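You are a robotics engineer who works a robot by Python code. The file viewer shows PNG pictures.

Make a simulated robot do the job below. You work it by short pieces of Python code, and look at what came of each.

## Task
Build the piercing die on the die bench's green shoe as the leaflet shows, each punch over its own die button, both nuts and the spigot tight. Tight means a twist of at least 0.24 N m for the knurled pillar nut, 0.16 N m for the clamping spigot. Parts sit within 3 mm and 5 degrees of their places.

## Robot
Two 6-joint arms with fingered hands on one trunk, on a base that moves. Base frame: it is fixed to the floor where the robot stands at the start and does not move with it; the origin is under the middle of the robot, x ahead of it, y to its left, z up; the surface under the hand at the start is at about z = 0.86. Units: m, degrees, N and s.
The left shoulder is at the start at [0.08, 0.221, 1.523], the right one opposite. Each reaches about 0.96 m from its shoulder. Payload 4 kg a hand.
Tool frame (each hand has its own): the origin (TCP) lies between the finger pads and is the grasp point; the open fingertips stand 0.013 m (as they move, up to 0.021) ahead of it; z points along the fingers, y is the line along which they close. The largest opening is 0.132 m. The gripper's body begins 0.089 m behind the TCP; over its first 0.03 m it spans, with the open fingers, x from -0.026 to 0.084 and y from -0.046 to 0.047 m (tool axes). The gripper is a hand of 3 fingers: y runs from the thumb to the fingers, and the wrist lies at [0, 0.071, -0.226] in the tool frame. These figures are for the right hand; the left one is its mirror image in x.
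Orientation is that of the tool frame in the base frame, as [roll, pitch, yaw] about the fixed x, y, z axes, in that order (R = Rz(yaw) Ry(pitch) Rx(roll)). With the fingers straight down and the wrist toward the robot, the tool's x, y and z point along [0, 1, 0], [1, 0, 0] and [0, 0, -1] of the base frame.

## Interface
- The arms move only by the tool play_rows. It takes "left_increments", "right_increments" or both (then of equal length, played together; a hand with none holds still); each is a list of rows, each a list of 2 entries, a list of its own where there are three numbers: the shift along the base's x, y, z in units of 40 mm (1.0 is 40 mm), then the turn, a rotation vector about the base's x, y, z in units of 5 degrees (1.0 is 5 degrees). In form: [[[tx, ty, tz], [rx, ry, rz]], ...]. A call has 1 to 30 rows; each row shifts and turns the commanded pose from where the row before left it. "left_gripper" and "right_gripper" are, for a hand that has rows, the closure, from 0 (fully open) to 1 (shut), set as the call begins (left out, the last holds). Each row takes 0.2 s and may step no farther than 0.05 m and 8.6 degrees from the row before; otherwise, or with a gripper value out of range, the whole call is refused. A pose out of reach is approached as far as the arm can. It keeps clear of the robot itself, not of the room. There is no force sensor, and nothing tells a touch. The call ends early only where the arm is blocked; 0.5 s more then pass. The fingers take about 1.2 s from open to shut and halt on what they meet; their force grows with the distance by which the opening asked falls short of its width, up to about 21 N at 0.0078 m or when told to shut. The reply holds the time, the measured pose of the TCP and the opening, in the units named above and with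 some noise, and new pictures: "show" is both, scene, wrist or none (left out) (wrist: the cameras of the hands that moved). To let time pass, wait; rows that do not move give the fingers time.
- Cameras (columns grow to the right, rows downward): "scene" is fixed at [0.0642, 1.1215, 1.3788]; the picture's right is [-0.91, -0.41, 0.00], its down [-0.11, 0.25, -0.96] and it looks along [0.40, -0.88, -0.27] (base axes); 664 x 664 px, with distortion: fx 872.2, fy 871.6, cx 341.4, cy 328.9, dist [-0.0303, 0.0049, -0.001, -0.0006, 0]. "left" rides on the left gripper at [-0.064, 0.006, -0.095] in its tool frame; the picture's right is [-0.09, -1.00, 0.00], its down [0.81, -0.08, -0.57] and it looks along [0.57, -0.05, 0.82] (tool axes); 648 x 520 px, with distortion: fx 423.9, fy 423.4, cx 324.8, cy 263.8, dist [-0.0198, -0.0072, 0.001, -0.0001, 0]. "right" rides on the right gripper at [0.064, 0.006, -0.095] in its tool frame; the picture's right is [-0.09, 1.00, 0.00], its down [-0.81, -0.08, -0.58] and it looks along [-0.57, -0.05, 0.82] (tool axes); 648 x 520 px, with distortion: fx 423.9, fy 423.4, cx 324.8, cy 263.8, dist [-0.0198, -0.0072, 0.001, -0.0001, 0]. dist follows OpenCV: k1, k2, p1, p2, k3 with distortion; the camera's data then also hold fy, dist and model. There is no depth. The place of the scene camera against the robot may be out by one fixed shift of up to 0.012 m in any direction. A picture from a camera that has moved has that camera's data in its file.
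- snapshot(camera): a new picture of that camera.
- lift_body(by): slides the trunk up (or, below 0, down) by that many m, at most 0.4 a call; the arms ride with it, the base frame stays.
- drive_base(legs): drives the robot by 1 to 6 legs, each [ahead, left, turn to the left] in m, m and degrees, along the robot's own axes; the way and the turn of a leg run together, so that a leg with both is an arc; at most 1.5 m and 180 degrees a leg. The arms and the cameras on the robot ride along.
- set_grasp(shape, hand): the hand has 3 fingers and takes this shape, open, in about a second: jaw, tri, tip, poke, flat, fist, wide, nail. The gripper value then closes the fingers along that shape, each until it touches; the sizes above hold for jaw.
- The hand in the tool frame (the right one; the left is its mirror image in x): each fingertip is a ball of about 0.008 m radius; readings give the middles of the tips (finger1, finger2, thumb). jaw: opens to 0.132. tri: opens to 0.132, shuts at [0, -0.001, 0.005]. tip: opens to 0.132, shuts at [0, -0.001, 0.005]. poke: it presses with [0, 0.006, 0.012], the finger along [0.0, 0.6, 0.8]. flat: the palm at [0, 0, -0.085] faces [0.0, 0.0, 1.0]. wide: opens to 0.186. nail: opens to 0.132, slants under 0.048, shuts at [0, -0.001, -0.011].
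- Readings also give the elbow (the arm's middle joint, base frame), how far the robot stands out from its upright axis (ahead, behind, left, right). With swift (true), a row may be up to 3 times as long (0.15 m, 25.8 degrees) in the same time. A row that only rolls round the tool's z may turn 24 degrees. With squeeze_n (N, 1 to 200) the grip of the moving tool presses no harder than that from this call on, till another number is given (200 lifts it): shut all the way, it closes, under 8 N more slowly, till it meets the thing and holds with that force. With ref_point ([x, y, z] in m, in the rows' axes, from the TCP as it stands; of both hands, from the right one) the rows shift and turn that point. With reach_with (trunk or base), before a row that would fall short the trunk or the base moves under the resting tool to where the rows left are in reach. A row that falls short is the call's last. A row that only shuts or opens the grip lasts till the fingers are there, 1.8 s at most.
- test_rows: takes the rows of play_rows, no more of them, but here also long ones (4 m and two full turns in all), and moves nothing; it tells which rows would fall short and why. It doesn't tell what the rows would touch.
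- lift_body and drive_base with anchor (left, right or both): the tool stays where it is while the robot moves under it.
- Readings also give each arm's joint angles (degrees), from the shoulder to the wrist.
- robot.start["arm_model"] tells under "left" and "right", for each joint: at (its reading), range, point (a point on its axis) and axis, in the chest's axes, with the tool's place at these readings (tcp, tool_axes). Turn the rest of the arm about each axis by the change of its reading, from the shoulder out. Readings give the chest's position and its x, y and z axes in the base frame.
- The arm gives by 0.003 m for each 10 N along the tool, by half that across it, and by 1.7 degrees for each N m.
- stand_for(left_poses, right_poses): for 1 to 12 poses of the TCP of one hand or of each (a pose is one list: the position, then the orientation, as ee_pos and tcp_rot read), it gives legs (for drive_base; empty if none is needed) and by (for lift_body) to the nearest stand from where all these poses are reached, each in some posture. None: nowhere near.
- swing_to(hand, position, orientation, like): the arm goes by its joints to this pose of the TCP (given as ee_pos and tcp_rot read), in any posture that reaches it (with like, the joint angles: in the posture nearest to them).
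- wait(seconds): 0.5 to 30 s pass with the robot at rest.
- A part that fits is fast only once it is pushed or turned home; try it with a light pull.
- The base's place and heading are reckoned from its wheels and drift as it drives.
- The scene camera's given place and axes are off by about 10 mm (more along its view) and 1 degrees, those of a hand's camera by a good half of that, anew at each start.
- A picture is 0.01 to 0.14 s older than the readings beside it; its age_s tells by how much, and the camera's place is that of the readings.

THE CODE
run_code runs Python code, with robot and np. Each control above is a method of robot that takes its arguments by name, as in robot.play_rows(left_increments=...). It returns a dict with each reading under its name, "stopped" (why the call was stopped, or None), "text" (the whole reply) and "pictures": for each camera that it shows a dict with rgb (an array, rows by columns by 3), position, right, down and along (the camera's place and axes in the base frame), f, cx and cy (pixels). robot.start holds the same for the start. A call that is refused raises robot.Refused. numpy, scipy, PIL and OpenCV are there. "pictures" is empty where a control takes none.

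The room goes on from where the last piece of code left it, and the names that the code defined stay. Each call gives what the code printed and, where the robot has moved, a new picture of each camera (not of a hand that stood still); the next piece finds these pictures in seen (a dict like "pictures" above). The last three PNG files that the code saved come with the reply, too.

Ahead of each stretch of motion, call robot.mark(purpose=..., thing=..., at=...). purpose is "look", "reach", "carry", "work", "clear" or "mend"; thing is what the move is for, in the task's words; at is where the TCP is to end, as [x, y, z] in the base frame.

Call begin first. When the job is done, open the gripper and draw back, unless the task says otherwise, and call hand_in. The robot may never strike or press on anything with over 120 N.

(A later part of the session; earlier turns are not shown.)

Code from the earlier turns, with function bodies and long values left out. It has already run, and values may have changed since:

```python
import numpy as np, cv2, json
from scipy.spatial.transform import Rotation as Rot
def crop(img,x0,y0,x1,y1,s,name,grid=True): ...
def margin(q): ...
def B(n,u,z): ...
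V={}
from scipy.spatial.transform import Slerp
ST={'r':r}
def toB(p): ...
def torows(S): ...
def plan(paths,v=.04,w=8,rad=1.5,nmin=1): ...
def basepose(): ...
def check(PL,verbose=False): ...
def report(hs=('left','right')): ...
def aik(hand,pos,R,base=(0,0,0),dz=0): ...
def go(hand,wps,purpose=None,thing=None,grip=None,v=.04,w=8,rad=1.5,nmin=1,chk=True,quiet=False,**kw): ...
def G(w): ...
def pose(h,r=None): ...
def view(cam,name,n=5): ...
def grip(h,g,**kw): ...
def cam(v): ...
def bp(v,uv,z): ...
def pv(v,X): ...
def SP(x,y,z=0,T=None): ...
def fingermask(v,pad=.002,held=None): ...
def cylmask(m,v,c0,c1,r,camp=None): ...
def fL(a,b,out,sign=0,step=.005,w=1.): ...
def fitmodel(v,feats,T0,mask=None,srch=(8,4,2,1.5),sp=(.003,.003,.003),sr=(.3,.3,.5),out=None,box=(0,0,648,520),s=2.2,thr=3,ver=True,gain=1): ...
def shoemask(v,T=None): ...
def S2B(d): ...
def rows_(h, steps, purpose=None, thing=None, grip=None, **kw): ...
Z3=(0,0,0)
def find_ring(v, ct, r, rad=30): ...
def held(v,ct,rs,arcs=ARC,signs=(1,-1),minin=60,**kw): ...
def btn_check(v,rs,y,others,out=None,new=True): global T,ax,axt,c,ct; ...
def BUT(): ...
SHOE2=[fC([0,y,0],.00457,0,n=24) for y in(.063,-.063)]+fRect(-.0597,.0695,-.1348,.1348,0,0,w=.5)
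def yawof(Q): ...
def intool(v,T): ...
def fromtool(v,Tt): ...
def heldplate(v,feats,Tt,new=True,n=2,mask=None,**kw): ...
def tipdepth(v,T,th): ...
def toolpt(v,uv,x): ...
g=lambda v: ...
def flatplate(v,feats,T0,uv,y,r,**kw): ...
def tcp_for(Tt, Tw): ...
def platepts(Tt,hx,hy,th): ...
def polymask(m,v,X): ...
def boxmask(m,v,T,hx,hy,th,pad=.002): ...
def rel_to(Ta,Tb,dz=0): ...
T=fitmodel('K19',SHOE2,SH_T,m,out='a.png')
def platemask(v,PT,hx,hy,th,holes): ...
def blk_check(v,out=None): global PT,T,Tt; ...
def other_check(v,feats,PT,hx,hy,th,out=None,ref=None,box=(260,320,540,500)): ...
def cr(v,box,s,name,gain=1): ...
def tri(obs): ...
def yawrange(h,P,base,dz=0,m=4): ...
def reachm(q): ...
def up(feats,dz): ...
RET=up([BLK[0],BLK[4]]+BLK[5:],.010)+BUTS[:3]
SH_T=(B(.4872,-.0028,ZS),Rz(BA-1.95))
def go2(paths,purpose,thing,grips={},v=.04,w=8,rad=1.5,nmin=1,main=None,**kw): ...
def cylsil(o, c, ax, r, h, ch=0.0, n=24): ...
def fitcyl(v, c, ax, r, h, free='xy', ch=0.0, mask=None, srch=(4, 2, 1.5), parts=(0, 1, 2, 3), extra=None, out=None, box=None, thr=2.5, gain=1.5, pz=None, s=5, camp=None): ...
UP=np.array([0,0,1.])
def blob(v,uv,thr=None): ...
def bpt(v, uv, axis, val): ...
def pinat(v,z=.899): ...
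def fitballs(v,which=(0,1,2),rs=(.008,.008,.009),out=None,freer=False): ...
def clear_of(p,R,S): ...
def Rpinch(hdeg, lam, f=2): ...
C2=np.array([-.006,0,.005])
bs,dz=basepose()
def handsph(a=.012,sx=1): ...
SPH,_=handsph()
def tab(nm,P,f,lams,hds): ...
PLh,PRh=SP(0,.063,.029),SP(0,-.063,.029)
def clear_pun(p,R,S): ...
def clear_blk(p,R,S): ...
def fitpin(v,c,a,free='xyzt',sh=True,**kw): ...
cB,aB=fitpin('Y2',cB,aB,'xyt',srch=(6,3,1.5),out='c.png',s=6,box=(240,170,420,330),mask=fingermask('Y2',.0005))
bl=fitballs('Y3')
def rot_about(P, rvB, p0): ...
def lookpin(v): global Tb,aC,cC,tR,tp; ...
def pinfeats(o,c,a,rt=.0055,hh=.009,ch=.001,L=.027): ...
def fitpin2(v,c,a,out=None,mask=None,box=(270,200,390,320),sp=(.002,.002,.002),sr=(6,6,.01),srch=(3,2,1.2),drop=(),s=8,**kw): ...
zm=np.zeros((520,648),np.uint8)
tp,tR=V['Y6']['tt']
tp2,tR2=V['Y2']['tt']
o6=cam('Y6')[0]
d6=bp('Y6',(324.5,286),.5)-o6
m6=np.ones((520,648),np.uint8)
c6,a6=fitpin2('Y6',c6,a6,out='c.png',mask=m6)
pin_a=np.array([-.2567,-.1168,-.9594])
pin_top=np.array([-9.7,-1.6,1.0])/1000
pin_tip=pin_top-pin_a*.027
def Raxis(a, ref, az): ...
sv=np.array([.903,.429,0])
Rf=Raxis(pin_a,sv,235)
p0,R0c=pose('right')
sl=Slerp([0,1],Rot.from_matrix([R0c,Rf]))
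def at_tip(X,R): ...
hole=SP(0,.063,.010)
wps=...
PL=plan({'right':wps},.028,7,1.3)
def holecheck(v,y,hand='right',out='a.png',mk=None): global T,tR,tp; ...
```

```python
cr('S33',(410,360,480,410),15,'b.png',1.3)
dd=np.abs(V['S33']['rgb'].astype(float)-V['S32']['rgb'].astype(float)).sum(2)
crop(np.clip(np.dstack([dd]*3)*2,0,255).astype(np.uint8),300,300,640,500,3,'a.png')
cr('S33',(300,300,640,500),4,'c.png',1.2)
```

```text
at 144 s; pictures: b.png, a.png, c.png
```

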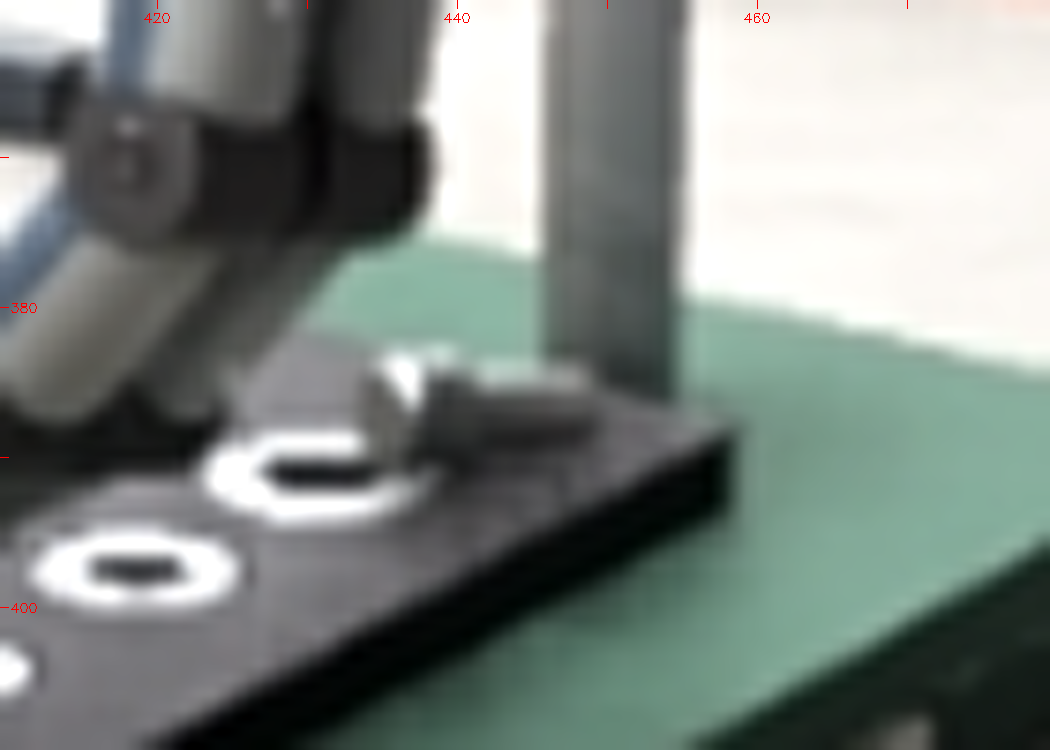

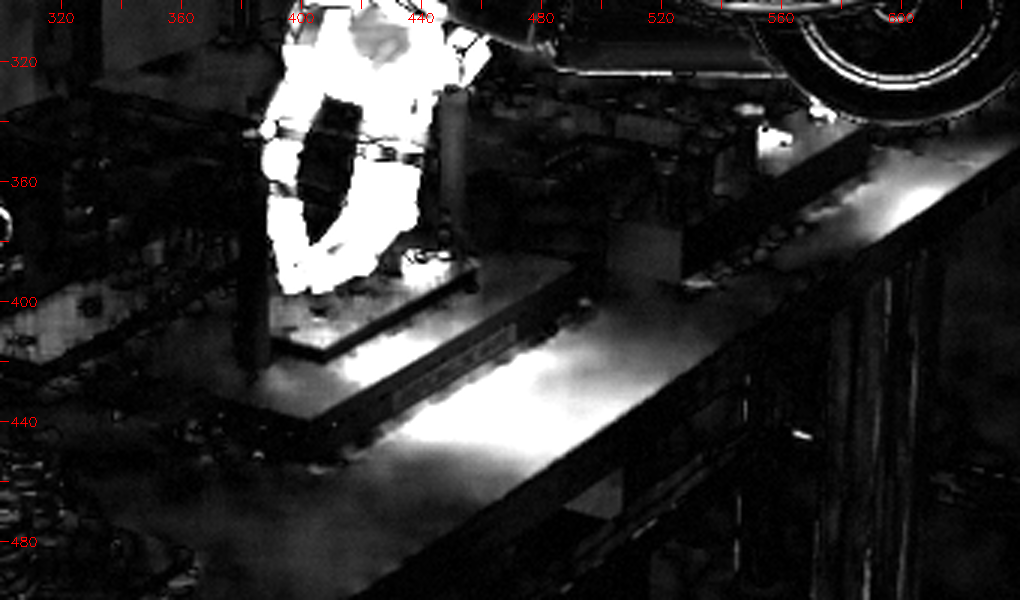

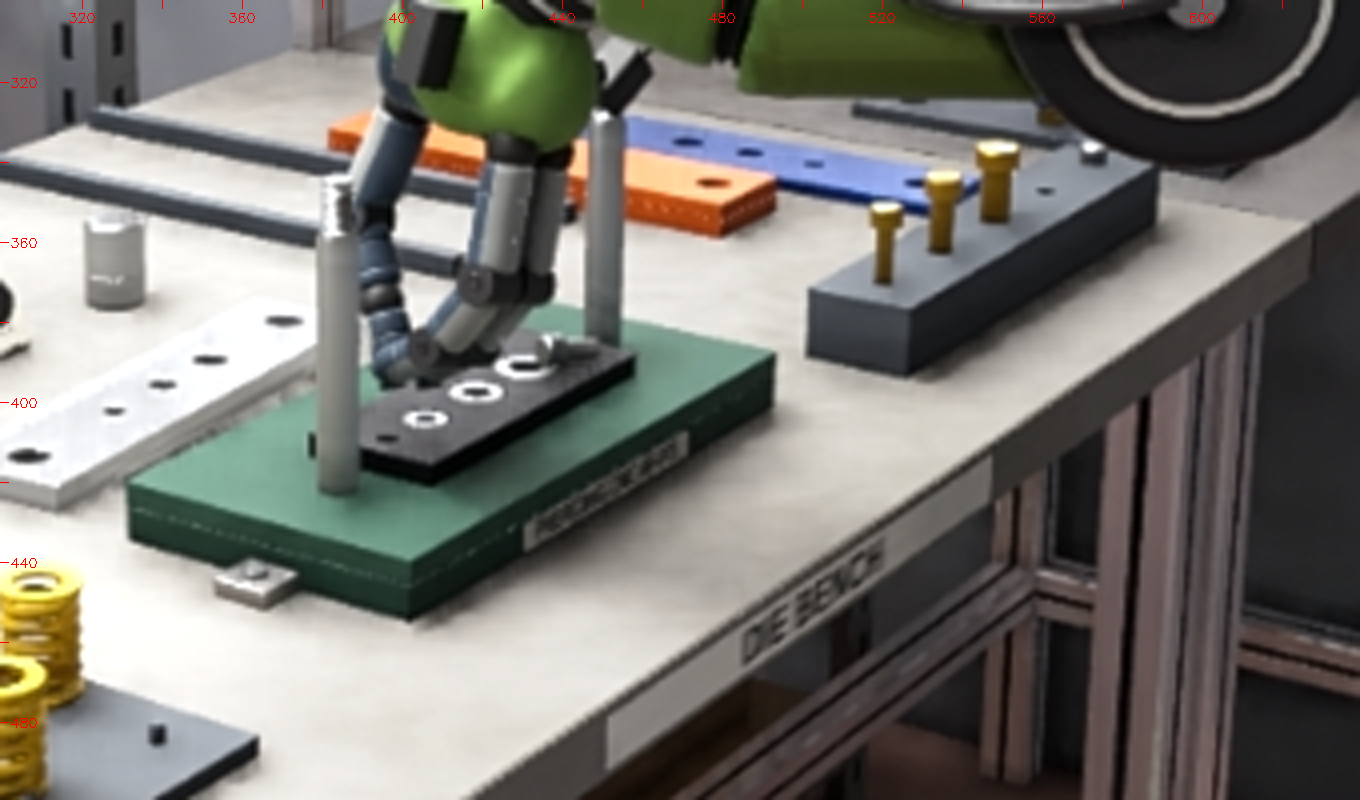

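```python
for v in('Y4','Y5','Y6'):
    tp,tR=V[v]['tt'];c_,a_=fitpin2(v,tp+tR@np.array([-.0103,-.0016,.0018]),tR@pin_a,mask=m6 if v!='Y4' else np.roll(m6,6,1),srch=(7,3,1.5) if v=='Y4' else (3,2,1.2))
def shift(a,b,box):
    x0,y0,x1,y1=box;A=V[a]['rgb'].astype(np.float32).mean(2)[y0:y1,x0:x1];Bm=V[b]['rgb'].astype(np.float32).mean(2)[y0:y1,x0:x1]
    w=np.eye(2,3,dtype=np.float32);cv2.findTransformECC(A,Bm,w,cv2.MOTION_TRANSLATION,(3,200,1e-6),None,3);return w[:,2]
print('head',shift('Y5','Y6',(306,270,346,301)),'thumb',shift('Y5','Y6',(250,230,300,290)),'f2',shift('Y5','Y6',(355,270,395,305)))
print('P7-8',blob('P7',(340,288)),blob('P8',(340,288)),blob('P6',(340,288)))
for uv in((435.5,387.5),(441,387),(449,386.5)): print(uv,[np.round(toB(bp('S33',uv,z))*1000,1) for z in(.9,)])
print(pv('S33',np.array([SP(0,-.036,.01),SP(0,0,.01),SP(0,.036,.01),SP(0,.063,.01),SP(0,-.063,.01)])))
```

```text
Y4 shift mm [-0.2546 -0.1068  0.1807] rot deg [-0.1896  0.2729 -0.    ]
    [('top', 33, 40, -0.06), ('chamf', 11, 13, 0.05), ('under', 4, 13, 0.03), ('l[-3.  6. -5.]', 4, 8, 0.65), ('l[ -2.   3. -17.]', 6, 6, 0.09)]
Y4 top B [ 427.0176 -376.0161  899.6552] axis B [0.9231 0.3416 0.1768] | tool top [-9.7338  0.4287  0.8314] axis [-0.3432 -0.0792 -0.9359] tip [-0.4673  2.5674 26.1011]
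Y5 shift mm [-0.0912 -0.0402  0.0748] rot deg [-0.033   0.0533 -0.    ]
    [('top', 34, 40, -0.0), ('chamf', 9, 12, -0.02), ('under', 10, 13, -0.02), ('l[-3.  6. -5.]', 6, 8, 0.82), ('l[ -2.   4. -17.]', 7, 8, -0.04)]
Y5 top B [ 426.3692 -375.538   903.4437] axis B [0.9357 0.2646 0.2334] | tool top [-9.7032 -1.6176  1.0092] axis [-0.2598 -0.121  -0.958 ] tip [-2.6876  1.6503 26.8762]
Y6 shift mm [ 0.0098  0.0061 -0.0133] rot deg [ 0.0125 -0.0729 -0.    ]
    [('top', 37, 40, -0.02), ('chamf', 10, 12, -0.09), ('under', 11, 13, 0.09), ('l[-3.  6. -5.]', 5, 8, 0.83), ('l[ -2.   4. -17.]', 7, 8, 0.08)]
Y6 top B [ 427.0437 -375.6009  914.2408] axis B [0.9339 0.266  0.2389] | tool top [-10.3216  -1.6653   1.8385] axis [-0.2569 -0.1169 -0.9593] tip [-3.3844  1.4902 27.7406]
head [-0.3412  0.0599] thumb [-0.0492 -0.0182] f2 [-0.3266  1.5818]
P7-8 (array([339.6482, 287.2788]), np.int64(850)) (array([339.8096, 287.3131]), np.int64(856)) (array([338.2267, 287.2471]), np.int64(935))
(435.5, 387.5) [array([480.4, -40.5, 900. ])]
(441, 387) [array([474.3, -47.5, 900. ])]
(449, 386.5) [array([464.9, -56.7, 900. ])]
[[431.9064 390.3704]
 [419.5419 396.6821]
 [406.6764 403.2471]
 [396.6804 408.3463]
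 [440.8681 385.7943]]
at 144 s; pictures: none, as the robot has not moved
```

```python
SPHL,_=handsph(.012,-1)
def tab2(nm,hand,P,f,lams,hds,a=.012):
    print(nm,hand,'f',f,'lam',lams);C=np.array([-.006 if f==2 else .006,0,.005]);S,_=handsph(a,1 if hand=='right' else -1)
    for hd in hds:
        o=[]
        for lam in lams:
            R=Rpinch(hd,lam,f);p=P-R@C;q=aik(hand,p,R,bs,dz);c=clear_of(p,R,S);o.append((round(margin(q)),float(round(c[0]*1000,1)),int(c[1])))
        if max(a_[0] for a_ in o)>-8: print('  ',hd,o,None if q is None else np.round(q))
Hp=B(.478,-.044,.903)
for hand in('left','right'):
    for f in(1,2): tab2('pick',hand,Hp,f,(45,52,60),(25,40,55,70),.016)
tab2('place R','left',PRh,1,(-25,-16),range(210,350,15))
```

```text
pick left f 1 lam (45, 52, 60)
   70 [(3, -0.5, 132), (9, -9.4, 132), (-99, -11.7, 132)] None
pick left f 2 lam (45, 52, 60)
   25 [(18, 20.4, 32), (-99, 20.6, 32), (-99, 20.6, 32)] None
   40 [(4, 24.7, 30), (8, 24.6, 30), (17, 24.4, 30)] [-18.  40.   0.  19.  57. -69. 154.]
   55 [(-6, 0.9, 125), (-6, -0.2, 133), (-1, 0.5, 134)] [-16.  23.   0.  49.  55. -66. 173.]
   70 [(10, -9.7, 132), (5, -25.0, 133), (-1, -33.9, 133)] [ -16.   13.    0.   64.   52.  -57. -173.]
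pick right f 1 lam (45, 52, 60)
   25 [(15, 13.6, 22), (11, 16.7, 21), (-99, 18.9, 3)] None
   40 [(12, 16.5, 19), (-99, 19.4, 19), (-99, 23.0, 19)] None
   55 [(8, 19.2, 18), (-99, 13.4, 47), (-99, 7.9, 47)] None
   70 [(3, -0.5, 132), (-99, -9.4, 132), (-99, -11.7, 132)] None
pick right f 2 lam (45, 52, 60)
   25 [(12, 20.4, 32), (-99, 20.6, 32), (-99, 20.6, 32)] None
   40 [(16, 24.7, 30), (20, 24.6, 30), (-99, 24.4, 30)] None
   55 [(21, 7.2, 133), (21, -0.2, 133), (-99, 0.5, 134)] None
   70 [(22, -9.7, 132), (23, -25.0, 133), (26, -33.9, 133)] [ -36.   35.    0.   29.  -47.  -89. -145.]
place R left f 1 lam (-25, -16)
   210 [(30, 0.2, 34), (33, -2.8, 36)] [-28.  24.   0.  62.  49. -82. 110.]
   225 [(39, 6.5, 33), (42, 4.4, 34)] [-27.  18.   0.  70.  47. -73. 122.]
   240 [(40, 11.3, 30), (36, 10.5, 32)] [-28.  13.   0.  77.  42. -64. 136.]
   255 [(26, 15.0, 30), (20, 15.0, 30)] [-30.   8.   0.  83.  33. -54. 152.]
   270 [(7, 17.8, 0), (-1, 17.9, 0)] [-33.   5.   0.  87.  19. -47. 173.]
   285 [(5, 14.4, 0), (11, 14.5, 0)] [ -36.    3.    0.   90.    0.  -44. -161.]
   300 [(39, 10.9, 0), (38, 11.0, 0)] [ -41.    2.    0.   91.  -20.  -48. -134.]
   315 [(55, 7.6, 0), (57, 7.6, 0)] [ -45.    3.    0.   90.  -34.  -56. -112.]
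   330 [(55, 4.8, 0), (47, 4.4, 1)] [-48.   5.   0.  87. -43. -68. -96.]
   345 [(40, 0.6, 2), (35, -0.5, 3)] [-51.   9.   0.  83. -47. -80. -82.]
at 144 s; pictures: none, as the robot has not moved
```

```python
Rl=Rpinch(46,54);pl=Hp-Rl@C2;p0,R0c=pose('right');sl=Slerp([0,1],Rot.from_matrix([R0c,Rl]))
wps=[(B(.490,.012,.945),sl(.35).as_matrix()),(pl-Rl[:,2]*.016+UP*.012,Rl)]
PL=plan({'right':wps},.02,7,1.2);check(PL);S,_=handsph(.017)
print([(round(float(c[0]*1000)),int(c[1]),round(float(c[2]),3)) for c in[clear_of(p,R,S) for p,R in PL['right']]])
print(clear_of(pl,Rl,S),aik('right',pl,Rl,bs,dz))
print(robot.test_rows(right_increments=torows(PL['right']+[(pl,Rl)]))['text'])
```

```text
right 12 margins [49, 49, 45, 38, 33, 28, 24, 20, 18, 16, 16, 17, 19] end [ -29.   41.    0.   25.  -38.  -96. -131.]
[(15, 15, 0.909), (19, 15, 0.912), (28, 15, 0.918), (37, 16, 0.925), (39, 28, 0.928), (38, 28, 0.928), (36, 60, 0.925), (30, 60, 0.923), (26, 60, 0.921), (24, 61, 0.918), (24, 61, 0.916), (28, 61, 0.914), (29, 61, 0.914)]
(np.float64(0.01837462343592168), np.int64(134), np.float64(0.8924324896240794)) [ -29.336    44.0596    0.       14.6932  -38.0269  -90.2105 -126.8344]
right hand would fall short: row 13 (row 13: the arm is stretched; short by 0.009 m and 0.0 degrees; the last pose is in reach with the trunk moved by -0.1 m; with reach_with the robot looks for a place from which the rows are in reach)
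right fingertips at the last pose, as now bent (base frame): [[0.449, -0.159, 0.919], [0.453, -0.143, 0.902], [0.458, -0.156, 0.908]]
at 144 s; pictures: scene
```

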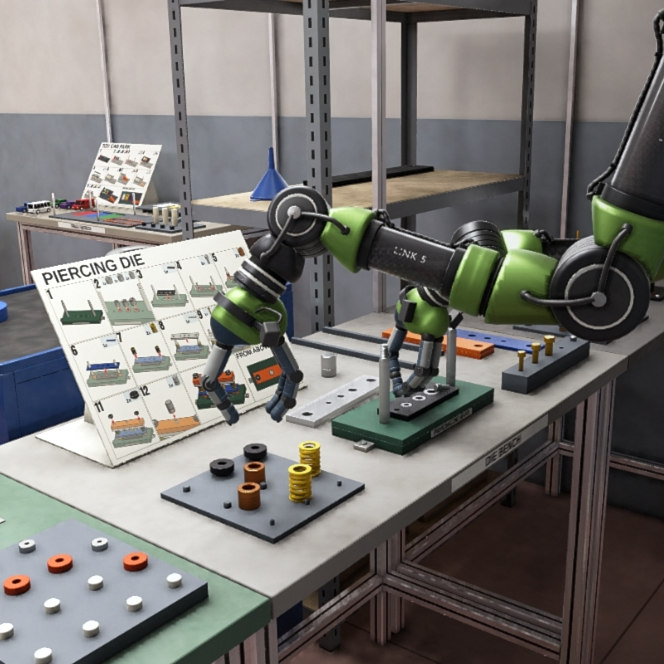

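```python
for d_ in(-.03,-.04,-.06):
    print(d_,[round(margin(aik('right',p,R,bs,dz+d_))) for p,R in PL['right']+[(pl,Rl)]],np.round(aik('right',pl,Rl,bs,dz+d_)))
robot.mark(purpose='mend',thing='first pin (lying on the retainer)',at=[float(x) for x in pl])
r=robot.lift_body(by=-.04,anchor='both');ST['r']=r;print(r['stopped'],r['time']);report(['left','right']);bs,dz=basepose()
view('right','Y8',2)
go('right',wps,'mend','first pin (lying on the retainer)',grip=G(.017),v=.02,w=7,rad=1.2,settle=1)
view('right','Y9',4);cr('Y9',(220,130,460,350),4,'a.png',1.6)
```

```text
-0.03 [45, 45, 41, 35, 29, 24, 20, 17, 14, 12, 11, 11, 11, 14] [ -29.   35.    0.   38.  -39. -101. -136.]
-0.04 [43, 43, 40, 33, 27, 22, 18, 15, 13, 11, 9, 9, 9, 12] [ -29.   34.    0.   42.  -39. -103. -137.]
-0.06 [40, 41, 37, 30, 25, 20, 16, 13, 10, 8, 7, 6, 6, 8] [ -29.   32.    0.   49.  -40. -107. -141.]
None 145.1
left B [0.4998 0.3702 0.9916] byaw 325.05 z [-0.0002 -0.0015 -1.    ] w 0.0357 [6.2, 11.5, 0.0, 101.0, -23.2, -79.6, -145.3]
right B [0.4867 0.0512 0.9277] byaw 261.39 z [ 0.1607  0.234  -0.9589] w 0.0 [-34.5, -1.9, 0.0, 103.2, -33.5, -64.7, -114.1]
t 145.1 stopped None base [-0.0117, -0.0538, -0.8] chest z 1.4822
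right B [ 0.4892 -0.0356  0.9316] byaw 264.85 z [-0.5639 -0.5809 -0.587 ] w 0.0167 [-29.8, 35.8, 0.0, 41.9, -39.4, -105.0, -138.3]
t 148.9 stopped None base [-0.0117, -0.0538, -0.8] chest z 1.4819
  err mm [-0.2763  0.2227 -0.1751] deg [-0.0114  0.0566 -0.1349]
at 149 s; pictures: scene, right, a.png
```

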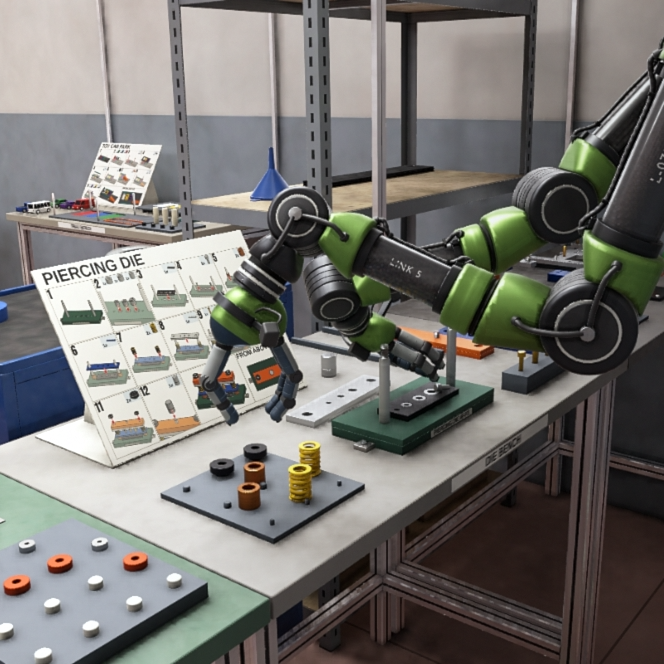

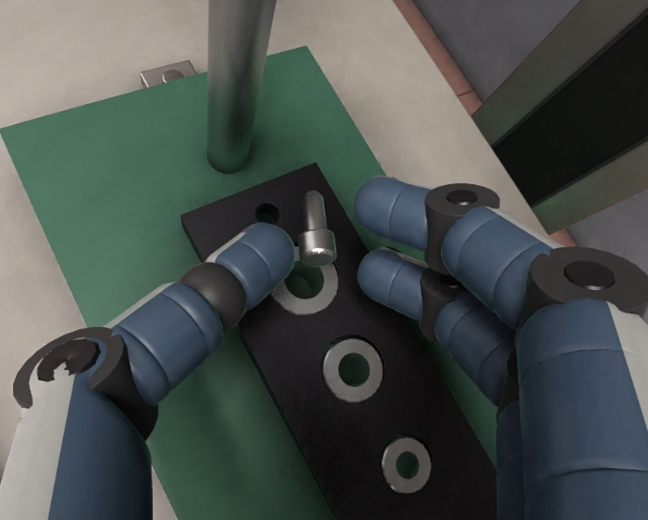

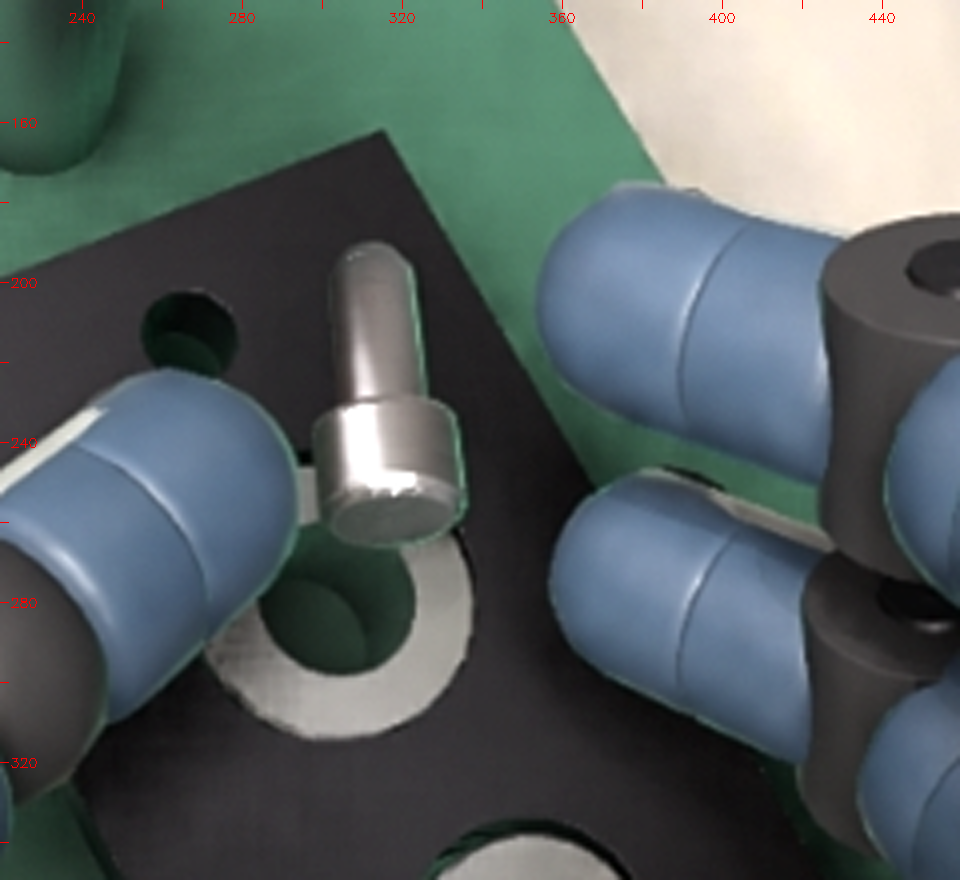

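```python
def shoefit(v,T0=None,extra=None,out=None,**kw):
    m=shoemask(v,T0)
    if extra is not None: extra(m)
    return fitmodel(v,SHOE2[2:]+RET,T0 or SH_T,m,srch=(6,3,1.5),sp=(.003,.003,.002),sr=(.3,.3,.5),out=out,gain=1.6,**kw)
c0=bp('Y9',(318.5,257.5),.9025);t0=bp('Y9',(312.5,196),.898);a0=(c0-t0)/np.linalg.norm(c0-t0)
T=shoefit('Y9',extra=lambda m:cylmask(m,'Y9',c0,t0,.008),out='a.png');print(toB(T[0]),yawof(T[1]))
c9,a9=fitpin2('Y9',c0,a0,out='c.png',mask=zm,box=(260,170,380,290))
def inshoe(X): return T[1].T@(X-T[0])*1000
print('top',inshoe(c9),'mid',inshoe(c9-a9*.005),'tip',inshoe(c9-a9*.027),'heading',np.degrees(np.arctan2(*toB(a9)[1::-1])))
```

```text
Y9 shift mm [-0.4932 -0.0481  0.8777] rot deg [-0.1867 -0.1141  0.0931]
    [('l[-60.   0.   0.]', 14, 14, 0.01), ('l[70.  0.  0.]', 2, 14, 1.39), ('l[   5. -135.    0.]', 0, 19, 1.25), ('c[  0. -63.   0.]', 33, 36, 0.32), ('l[-28.   0.   0.]', 7, 7, 0.42), ('l[28.  0.  0.]', 5, 15, 0.57), ('l[  0. -75.   0.]', 11, 11, -0.23), ('c[ 0. 36. 10.]', 40, 40, -0.09), ('c[ 0.  0. 10.]', 40, 40, 0.01), ('c[  0. -36.  10.]', 21, 21, -0.51)]
[ 0.4867 -0.0028  0.8854] -1.8567603058201296
Y9 shift mm [-0.0445 -0.0889  0.0515] rot deg [-0.0066 -0.0022 -0.    ]
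    [('top', 28, 40, -0.02), ('chamf', 12, 16, -0.14), ('under', 16, 20, 0.19), ('l[ 6. -3. -5.]', 8, 8, 0.15), ('l[-6.  3. -5.]', 8, 8, -0.07), ('l[  4.  -2. -17.]', 10, 20, -0.25), ('l[ -4.   2. -17.]', 20, 20, -0.07), ('tip', 8, 8, -0.01)]
Y9 top B [480.0421 -41.0386 903.2141] axis B [0.4919 0.8539 0.1699] | tool top [-16.4906  -4.7599  24.918 ] axis [-0.4861  0.0367 -0.8732] tip [-3.367  -5.7501 48.4932]
top [ -5.3865 -38.4611  17.6936] mid [ -7.7082 -42.8052  16.8344] tip [-17.9235 -61.9194  13.0539] heading 60.05401278237436
at 149 s; pictures: a.png, c.png
```

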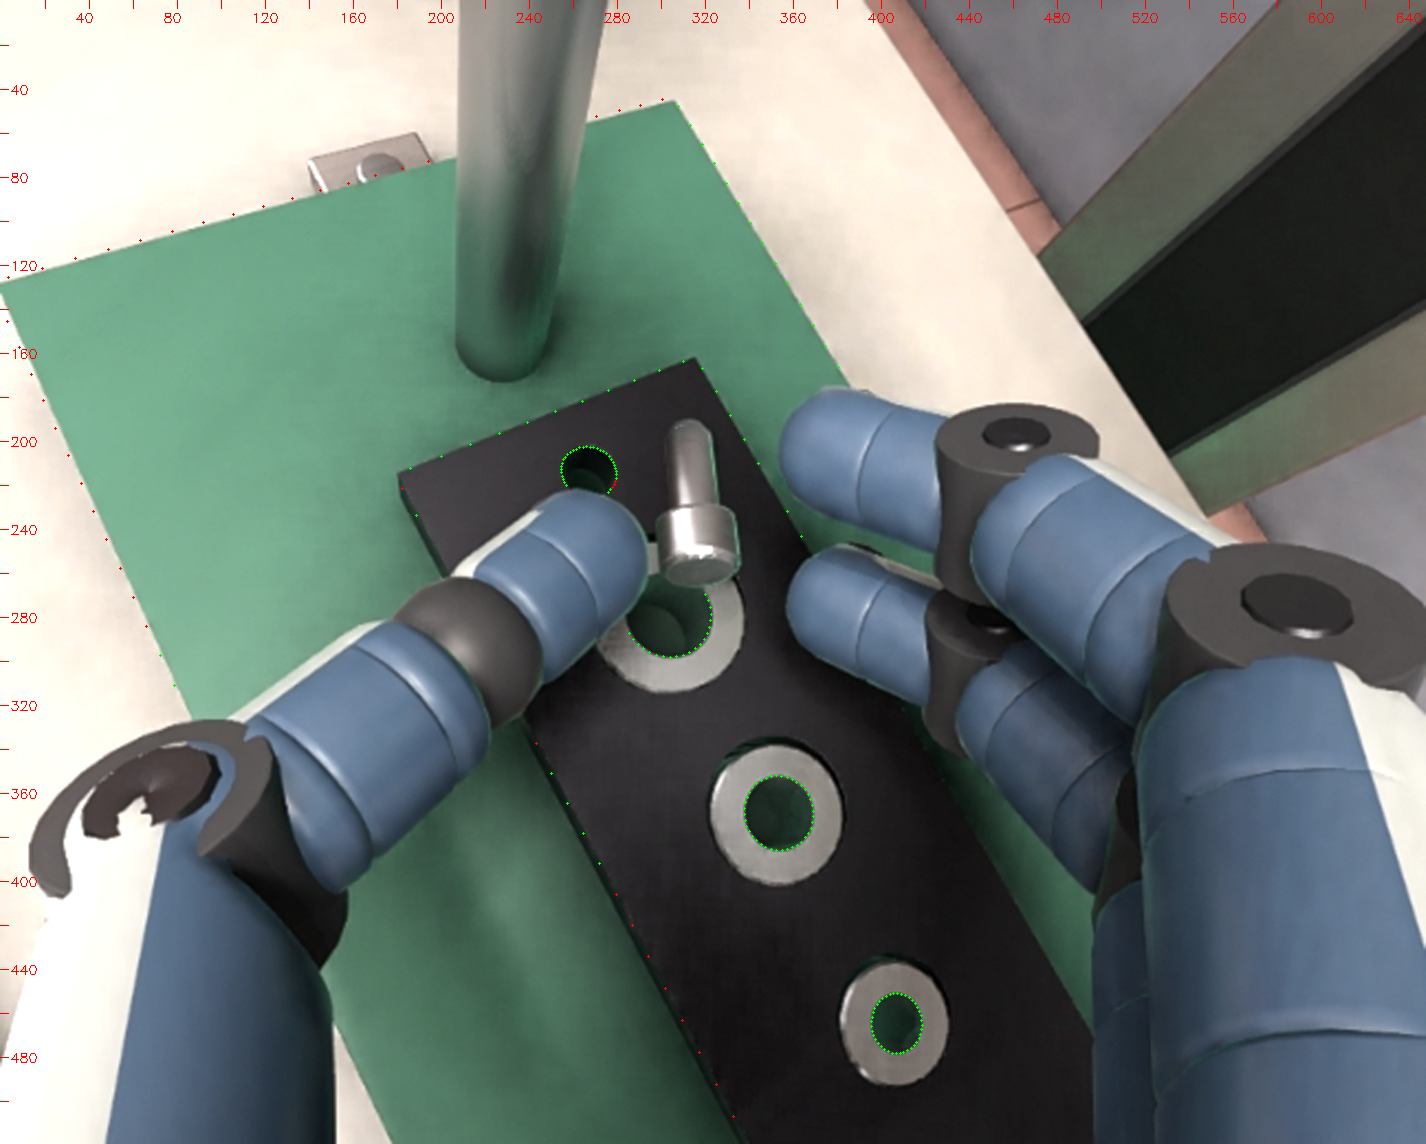

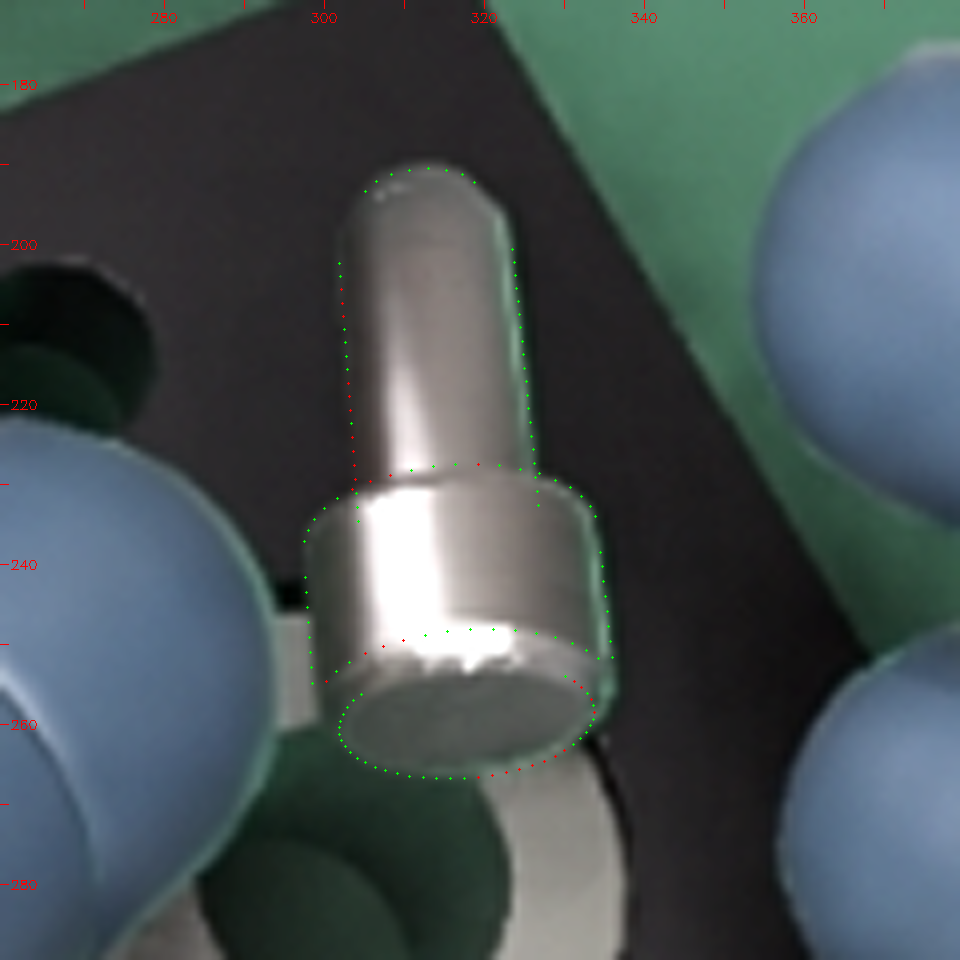

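```python
def handsph2(a=.012,sx=1):
    S,n0=handsph(a,sx);S[-5:,3]=[.038,.036,.036,.042,.05];return S
Rl=Rpinch(54,54);mid=c9-a9*.005;Cn=np.array([-.0062,0,.0052])
tgt=mid.copy();tgt[2]=T[0][2]+.010+.0102;pl=tgt-Rl@Cn
S=handsph2(.015);print(clear_of(pl,Rl,S),np.round(aik('right',pl,Rl,bs,dz)))
tp,tR=V['Y9']['tt'];wps=[(pl-Rl[:,2]*.004+UP*.005,Rl),(pl,Rl)]
PL=plan({'right':wps},.01,4,.8);print([round(float(clear_of(p,R,S)[0]*1000)) for p,R in PL['right']],toB(pose('right')[0]-tp))
go('right',wps,'mend','first pin (lying on the retainer)',grip=G(.0138),v=.01,w=4,rad=.8,settle=1)
def lookpin(v,c,a,mask=None,box=(240,170,420,330),fit=True,**kw):
    global T,tp,tR,bl
    view('right',v,3);bl=fitballs(v);tp,tR=V[v]['tt']
    T=shoefit(v,T,extra=lambda m:cylmask(m,v,c,c-a*.027,.009),ver=False)
    c,a=fitpin2(v,c,a,out='c.png',mask=fingermask(v,-.001) if mask is None else mask,box=box,s=6,srch=(6,3,1.5),**kw)
    print('balls in shoe',[np.round(inshoe(tp+tR@b),1) for b in bl[1:]],'head mid',np.round(inshoe(c-a*.005),1),'span %.1f'%(np.linalg.norm(bl[1]-bl[2])*1000));return c,a
c10,a10=lookpin('Y10',c9,a9)
```

```text
(np.float64(0.011410766383887785), np.int64(133), np.float64(0.8959962059817206)) [ -32.   30.    0.   49.  -42. -102. -144.]
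[29, 27, 22, 18, 13, 11] [0. 0. 0.]
right B [ 0.4789 -0.0472  0.9132] byaw 272.96 z [-0.475  -0.655  -0.5876] w 0.0134 [-31.9, 30.4, 0.0, 48.0, -41.9, -101.5, -143.3]
t 150.4 stopped None base [-0.0117, -0.0538, -0.8] chest z 1.4819
  err mm [-1.3282 -1.0735  0.0128] deg [-0.0232 -0.0053  0.0387]
ball 0 [12.  15.   6.1] r 8.0
ball 1 [-12.   14.5   7. ] r 8.0
ball 2 [  0.  -16.    5.6] r 9.0
Y10 shift mm [-0.0016 -0.0027 -0.005 ] rot deg [ 0.0254 -0.0282 -0.    ]
    [('top', 29, 40, -0.05), ('chamf', 12, 16, -0.57), ('under', 16, 20, 0.2), ('l[ 6. -3. -5.]', 8, 8, 0.35), ('l[-6.  3. -5.]', 8, 8, -0.13), ('l[  3.  -2. -17.]', 8, 20, -0.05), ('l[ -4.   2. -17.]', 19, 20, -0.02), ('tip', 7, 8, -0.06)]
Y10 top B [478.4666 -41.4167 902.776 ] axis B [0.4909 0.8566 0.1591] | tool top [-11.586   -1.3072   2.5643] axis [-0.4501 -0.0968 -0.8877] tip [ 0.5658  1.3061 26.5331]
balls in shoe [array([-21.2, -36.7,  20.8]), array([  7.3, -52.9,  19.7])] head mid [ -7.4 -43.   17.3] span 32.8
at 150 s; pictures: scene, right, c.png
```

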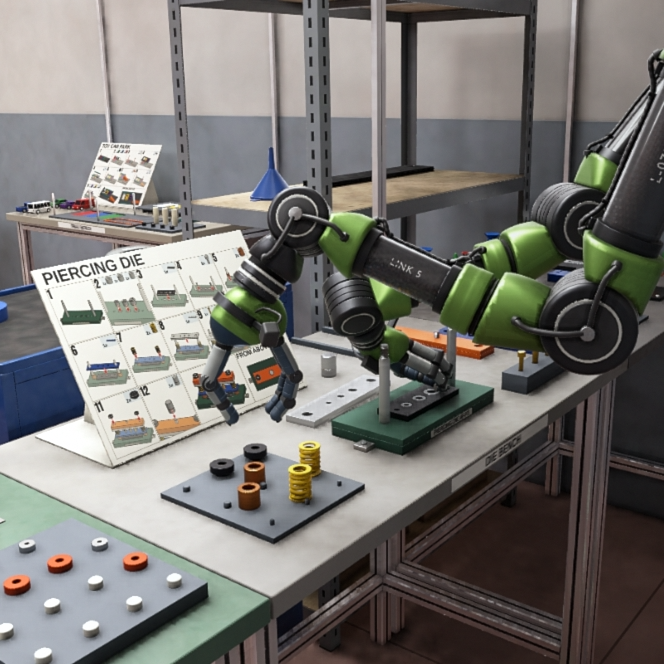

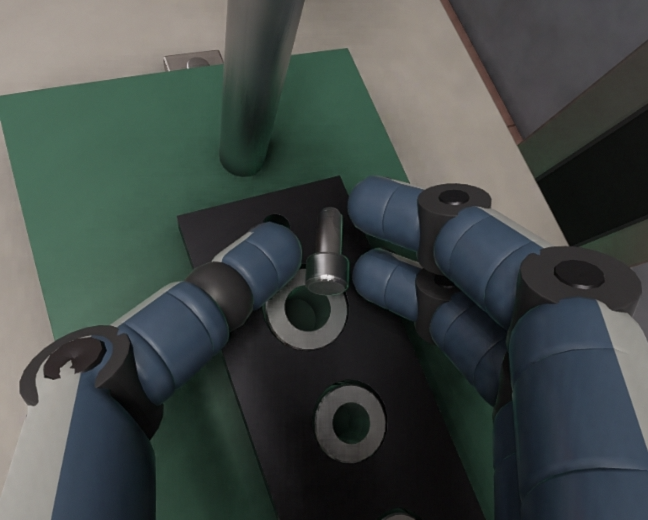

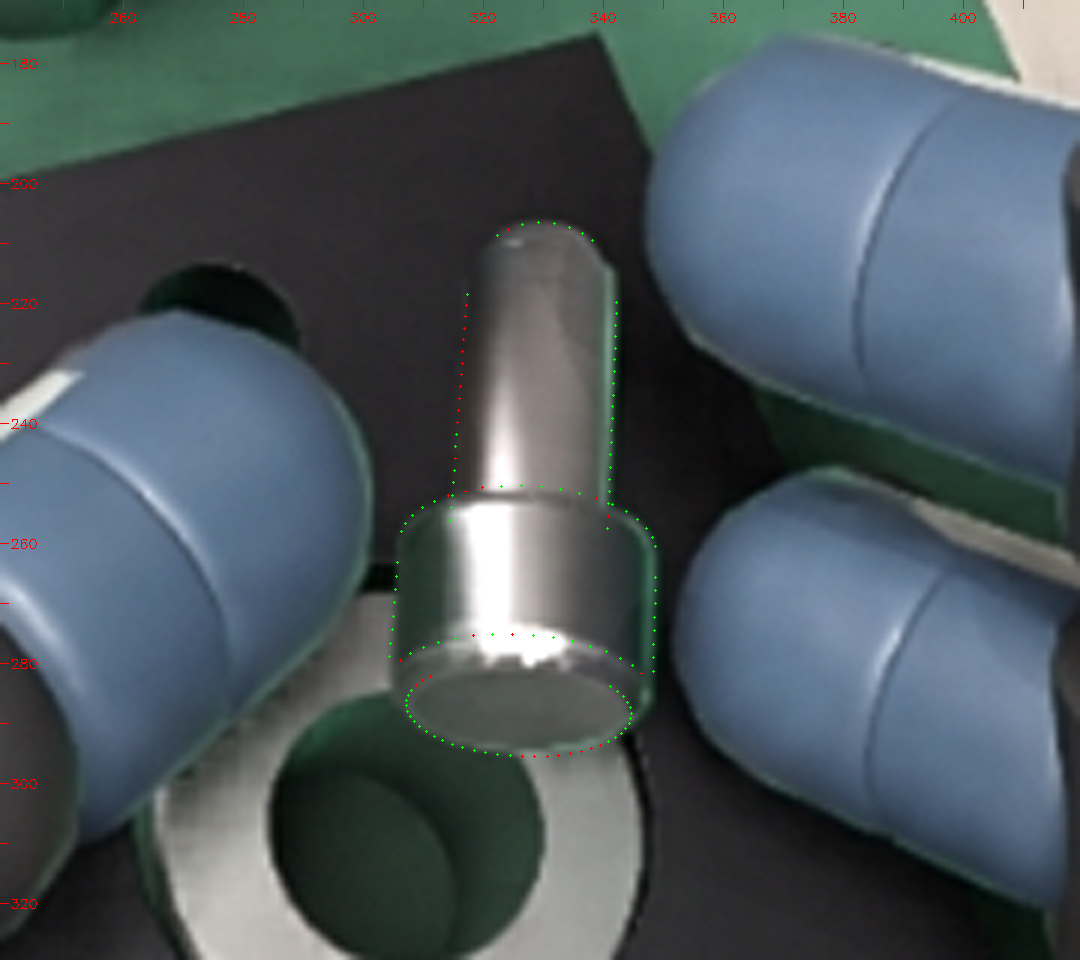

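```python
rows_('right',[((.0005,.0008,-.0015),Z3),((0,0,-.0013),Z3),(Z3,Z3)],'mend','first pin (lying on the retainer)')
grip('right',G(.0078),squeeze_n=6)
c11,a11=lookpin('Y11',c10,a10)
```

```text
cmd [ 0.5  0.8 -2.8] moved [ 1.2323  0.8953 -0.6   ] now [480.5331 -46.9042 912.3   ] w 0.013 t 151.7 None
w 0.0073 [[0.0116, 0.0089, 0.0039], [-0.0116, 0.0118, 0.0059], [0.0003, -0.0105, 0.003]] None 152.8
ball 0 [12.   8.3  4.7] r 8.0
ball 1 [-12.   11.8   6.5] r 8.0
ball 2 [  0.  -10.7   4.5] r 9.0
Y11 shift mm [ 0.0811  0.1133 -0.0523] rot deg [-0.354  0.11   0.   ]
    [('top', 35, 40, 0.14), ('chamf', 5, 11, -0.29), ('under', 8, 17, -0.04), ('l[  3.  -2. -17.]', 11, 20, -0.03), ('l[ -3.   2. -17.]', 6, 7, -0.44)]
Y11 top B [479.7719 -41.9    900.8819] axis B [0.568  0.8175 0.0949] | tool top [-10.4144  -1.1068   3.0541] axis [-0.4689 -0.1998 -0.8604] tip [ 2.2452  4.289  26.2839]
balls in shoe [array([-18.4, -36.3,  16.9]), array([  3.1, -49.8,  19. ])] head mid [ -8.  -43.1  15.1] span 25.5
at 153 s; pictures: scene, right, c.png
```

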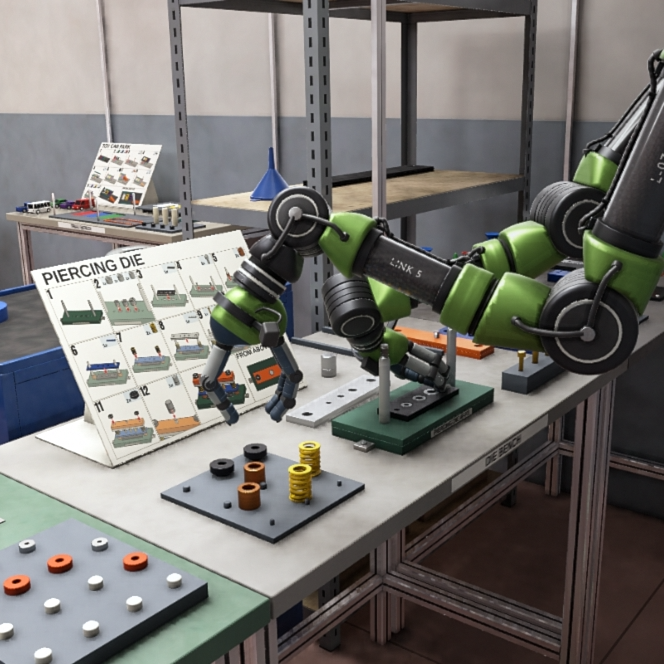

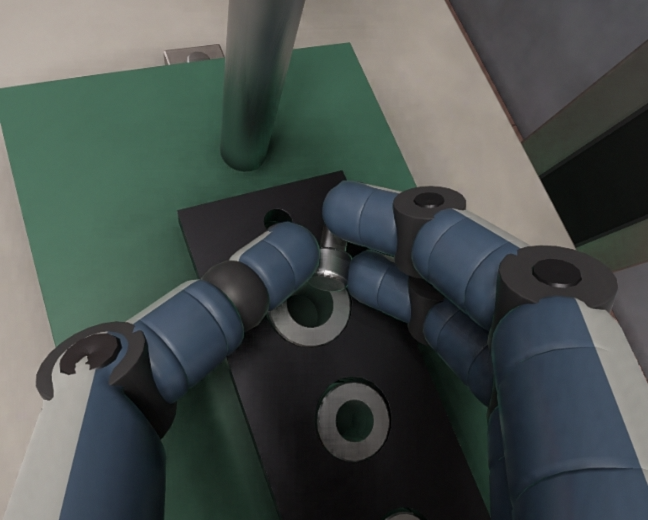

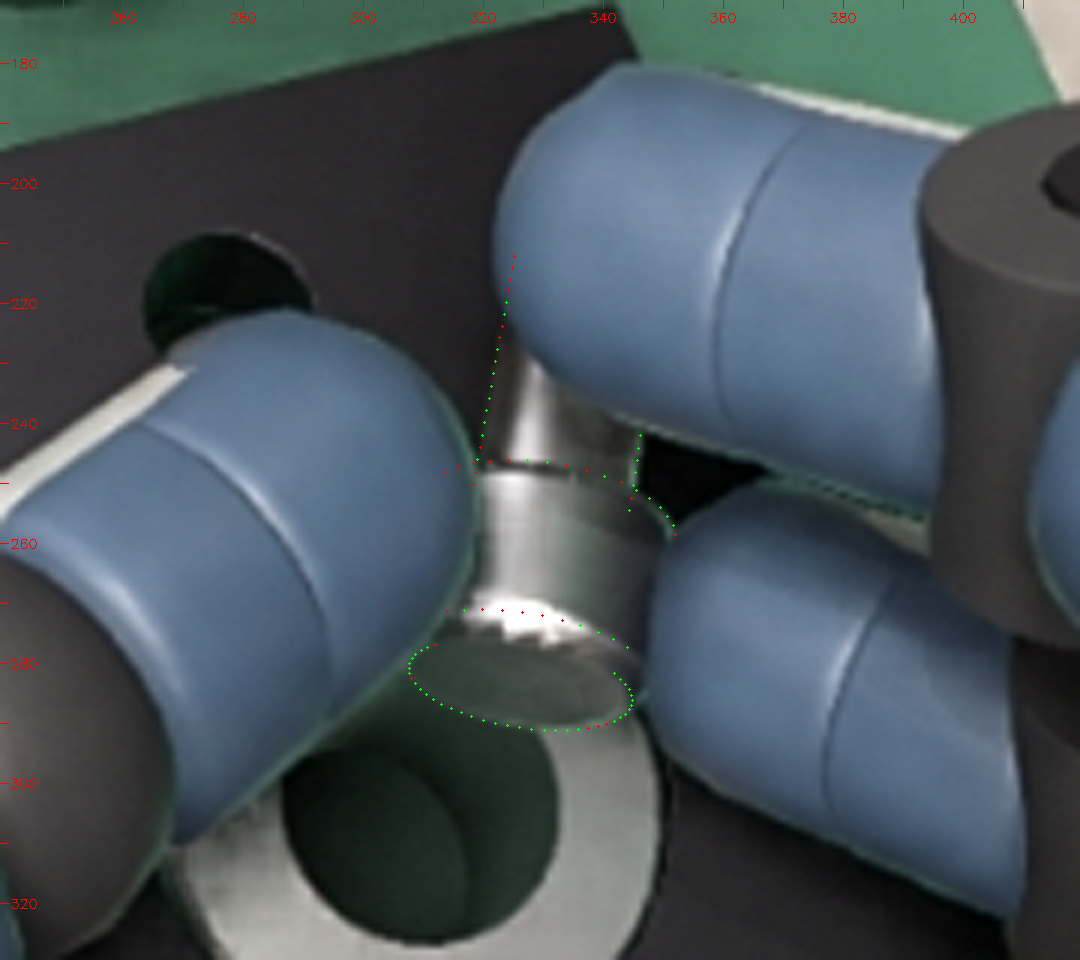

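```python
hv=np.array([np.cos(np.radians(55)),np.sin(np.radians(55)),0]);rv=hv*4;d0=rot_about(tp+tR@Cn,rv,tp)
rows_('right',[(d0*.5+[0,0,-.0008],rv*.5),(d0*.5+[0,0,-.0008],rv*.5),(Z3,Z3),(Z3,Z3)],'mend','first pin (lying on the retainer)',squeeze_n=1.5)
print(ST['r']['right_fingertips'])
c12,a12=lookpin('Y12',c11,a11)
```

```text
cmd [ 0.4282 -0.2998 -1.8053] moved [ 1.959  -1.4008  0.6   ] now [482.3903 -47.4052 911.2   ] w 0.0094 t 153.7 None
[[0.0121, 0.0115, 0.0056], [-0.0119, 0.0129, 0.0053], [0.0003, -0.0105, 0.003]]
ball 0 [12.  10.7  5.1] r 8.0
ball 1 [-12.   12.4   6.9] r 8.0
ball 2 [  0.  -10.9   4.5] r 9.0
Y12 shift mm [ 0.4273  0.6363 -0.3899] rot deg [ 0.6272  0.1227 -0.    ]
    [('top', 29, 40, -0.0), ('chamf', 10, 13, -0.08), ('under', 9, 18, 0.37), ('l[  3.  -2. -17.]', 8, 20, 0.46), ('l[ -3.   2. -17.]', 3, 13, 0.26)]
Y12 top B [478.8203 -41.5989 898.9273] axis B [0.6165 0.7777 0.1231] | tool top [-11.7218  -1.0101   5.0975] axis [-0.4173 -0.2376 -0.8772] tip [-0.4545  5.404  28.7809]
balls in shoe [array([-18. , -36.8,  18. ]), array([  4.6, -50.3,  18.3])] head mid [ -8.4 -43.6  13.2] span 26.2
at 154 s; pictures: scene, right, c.png
```

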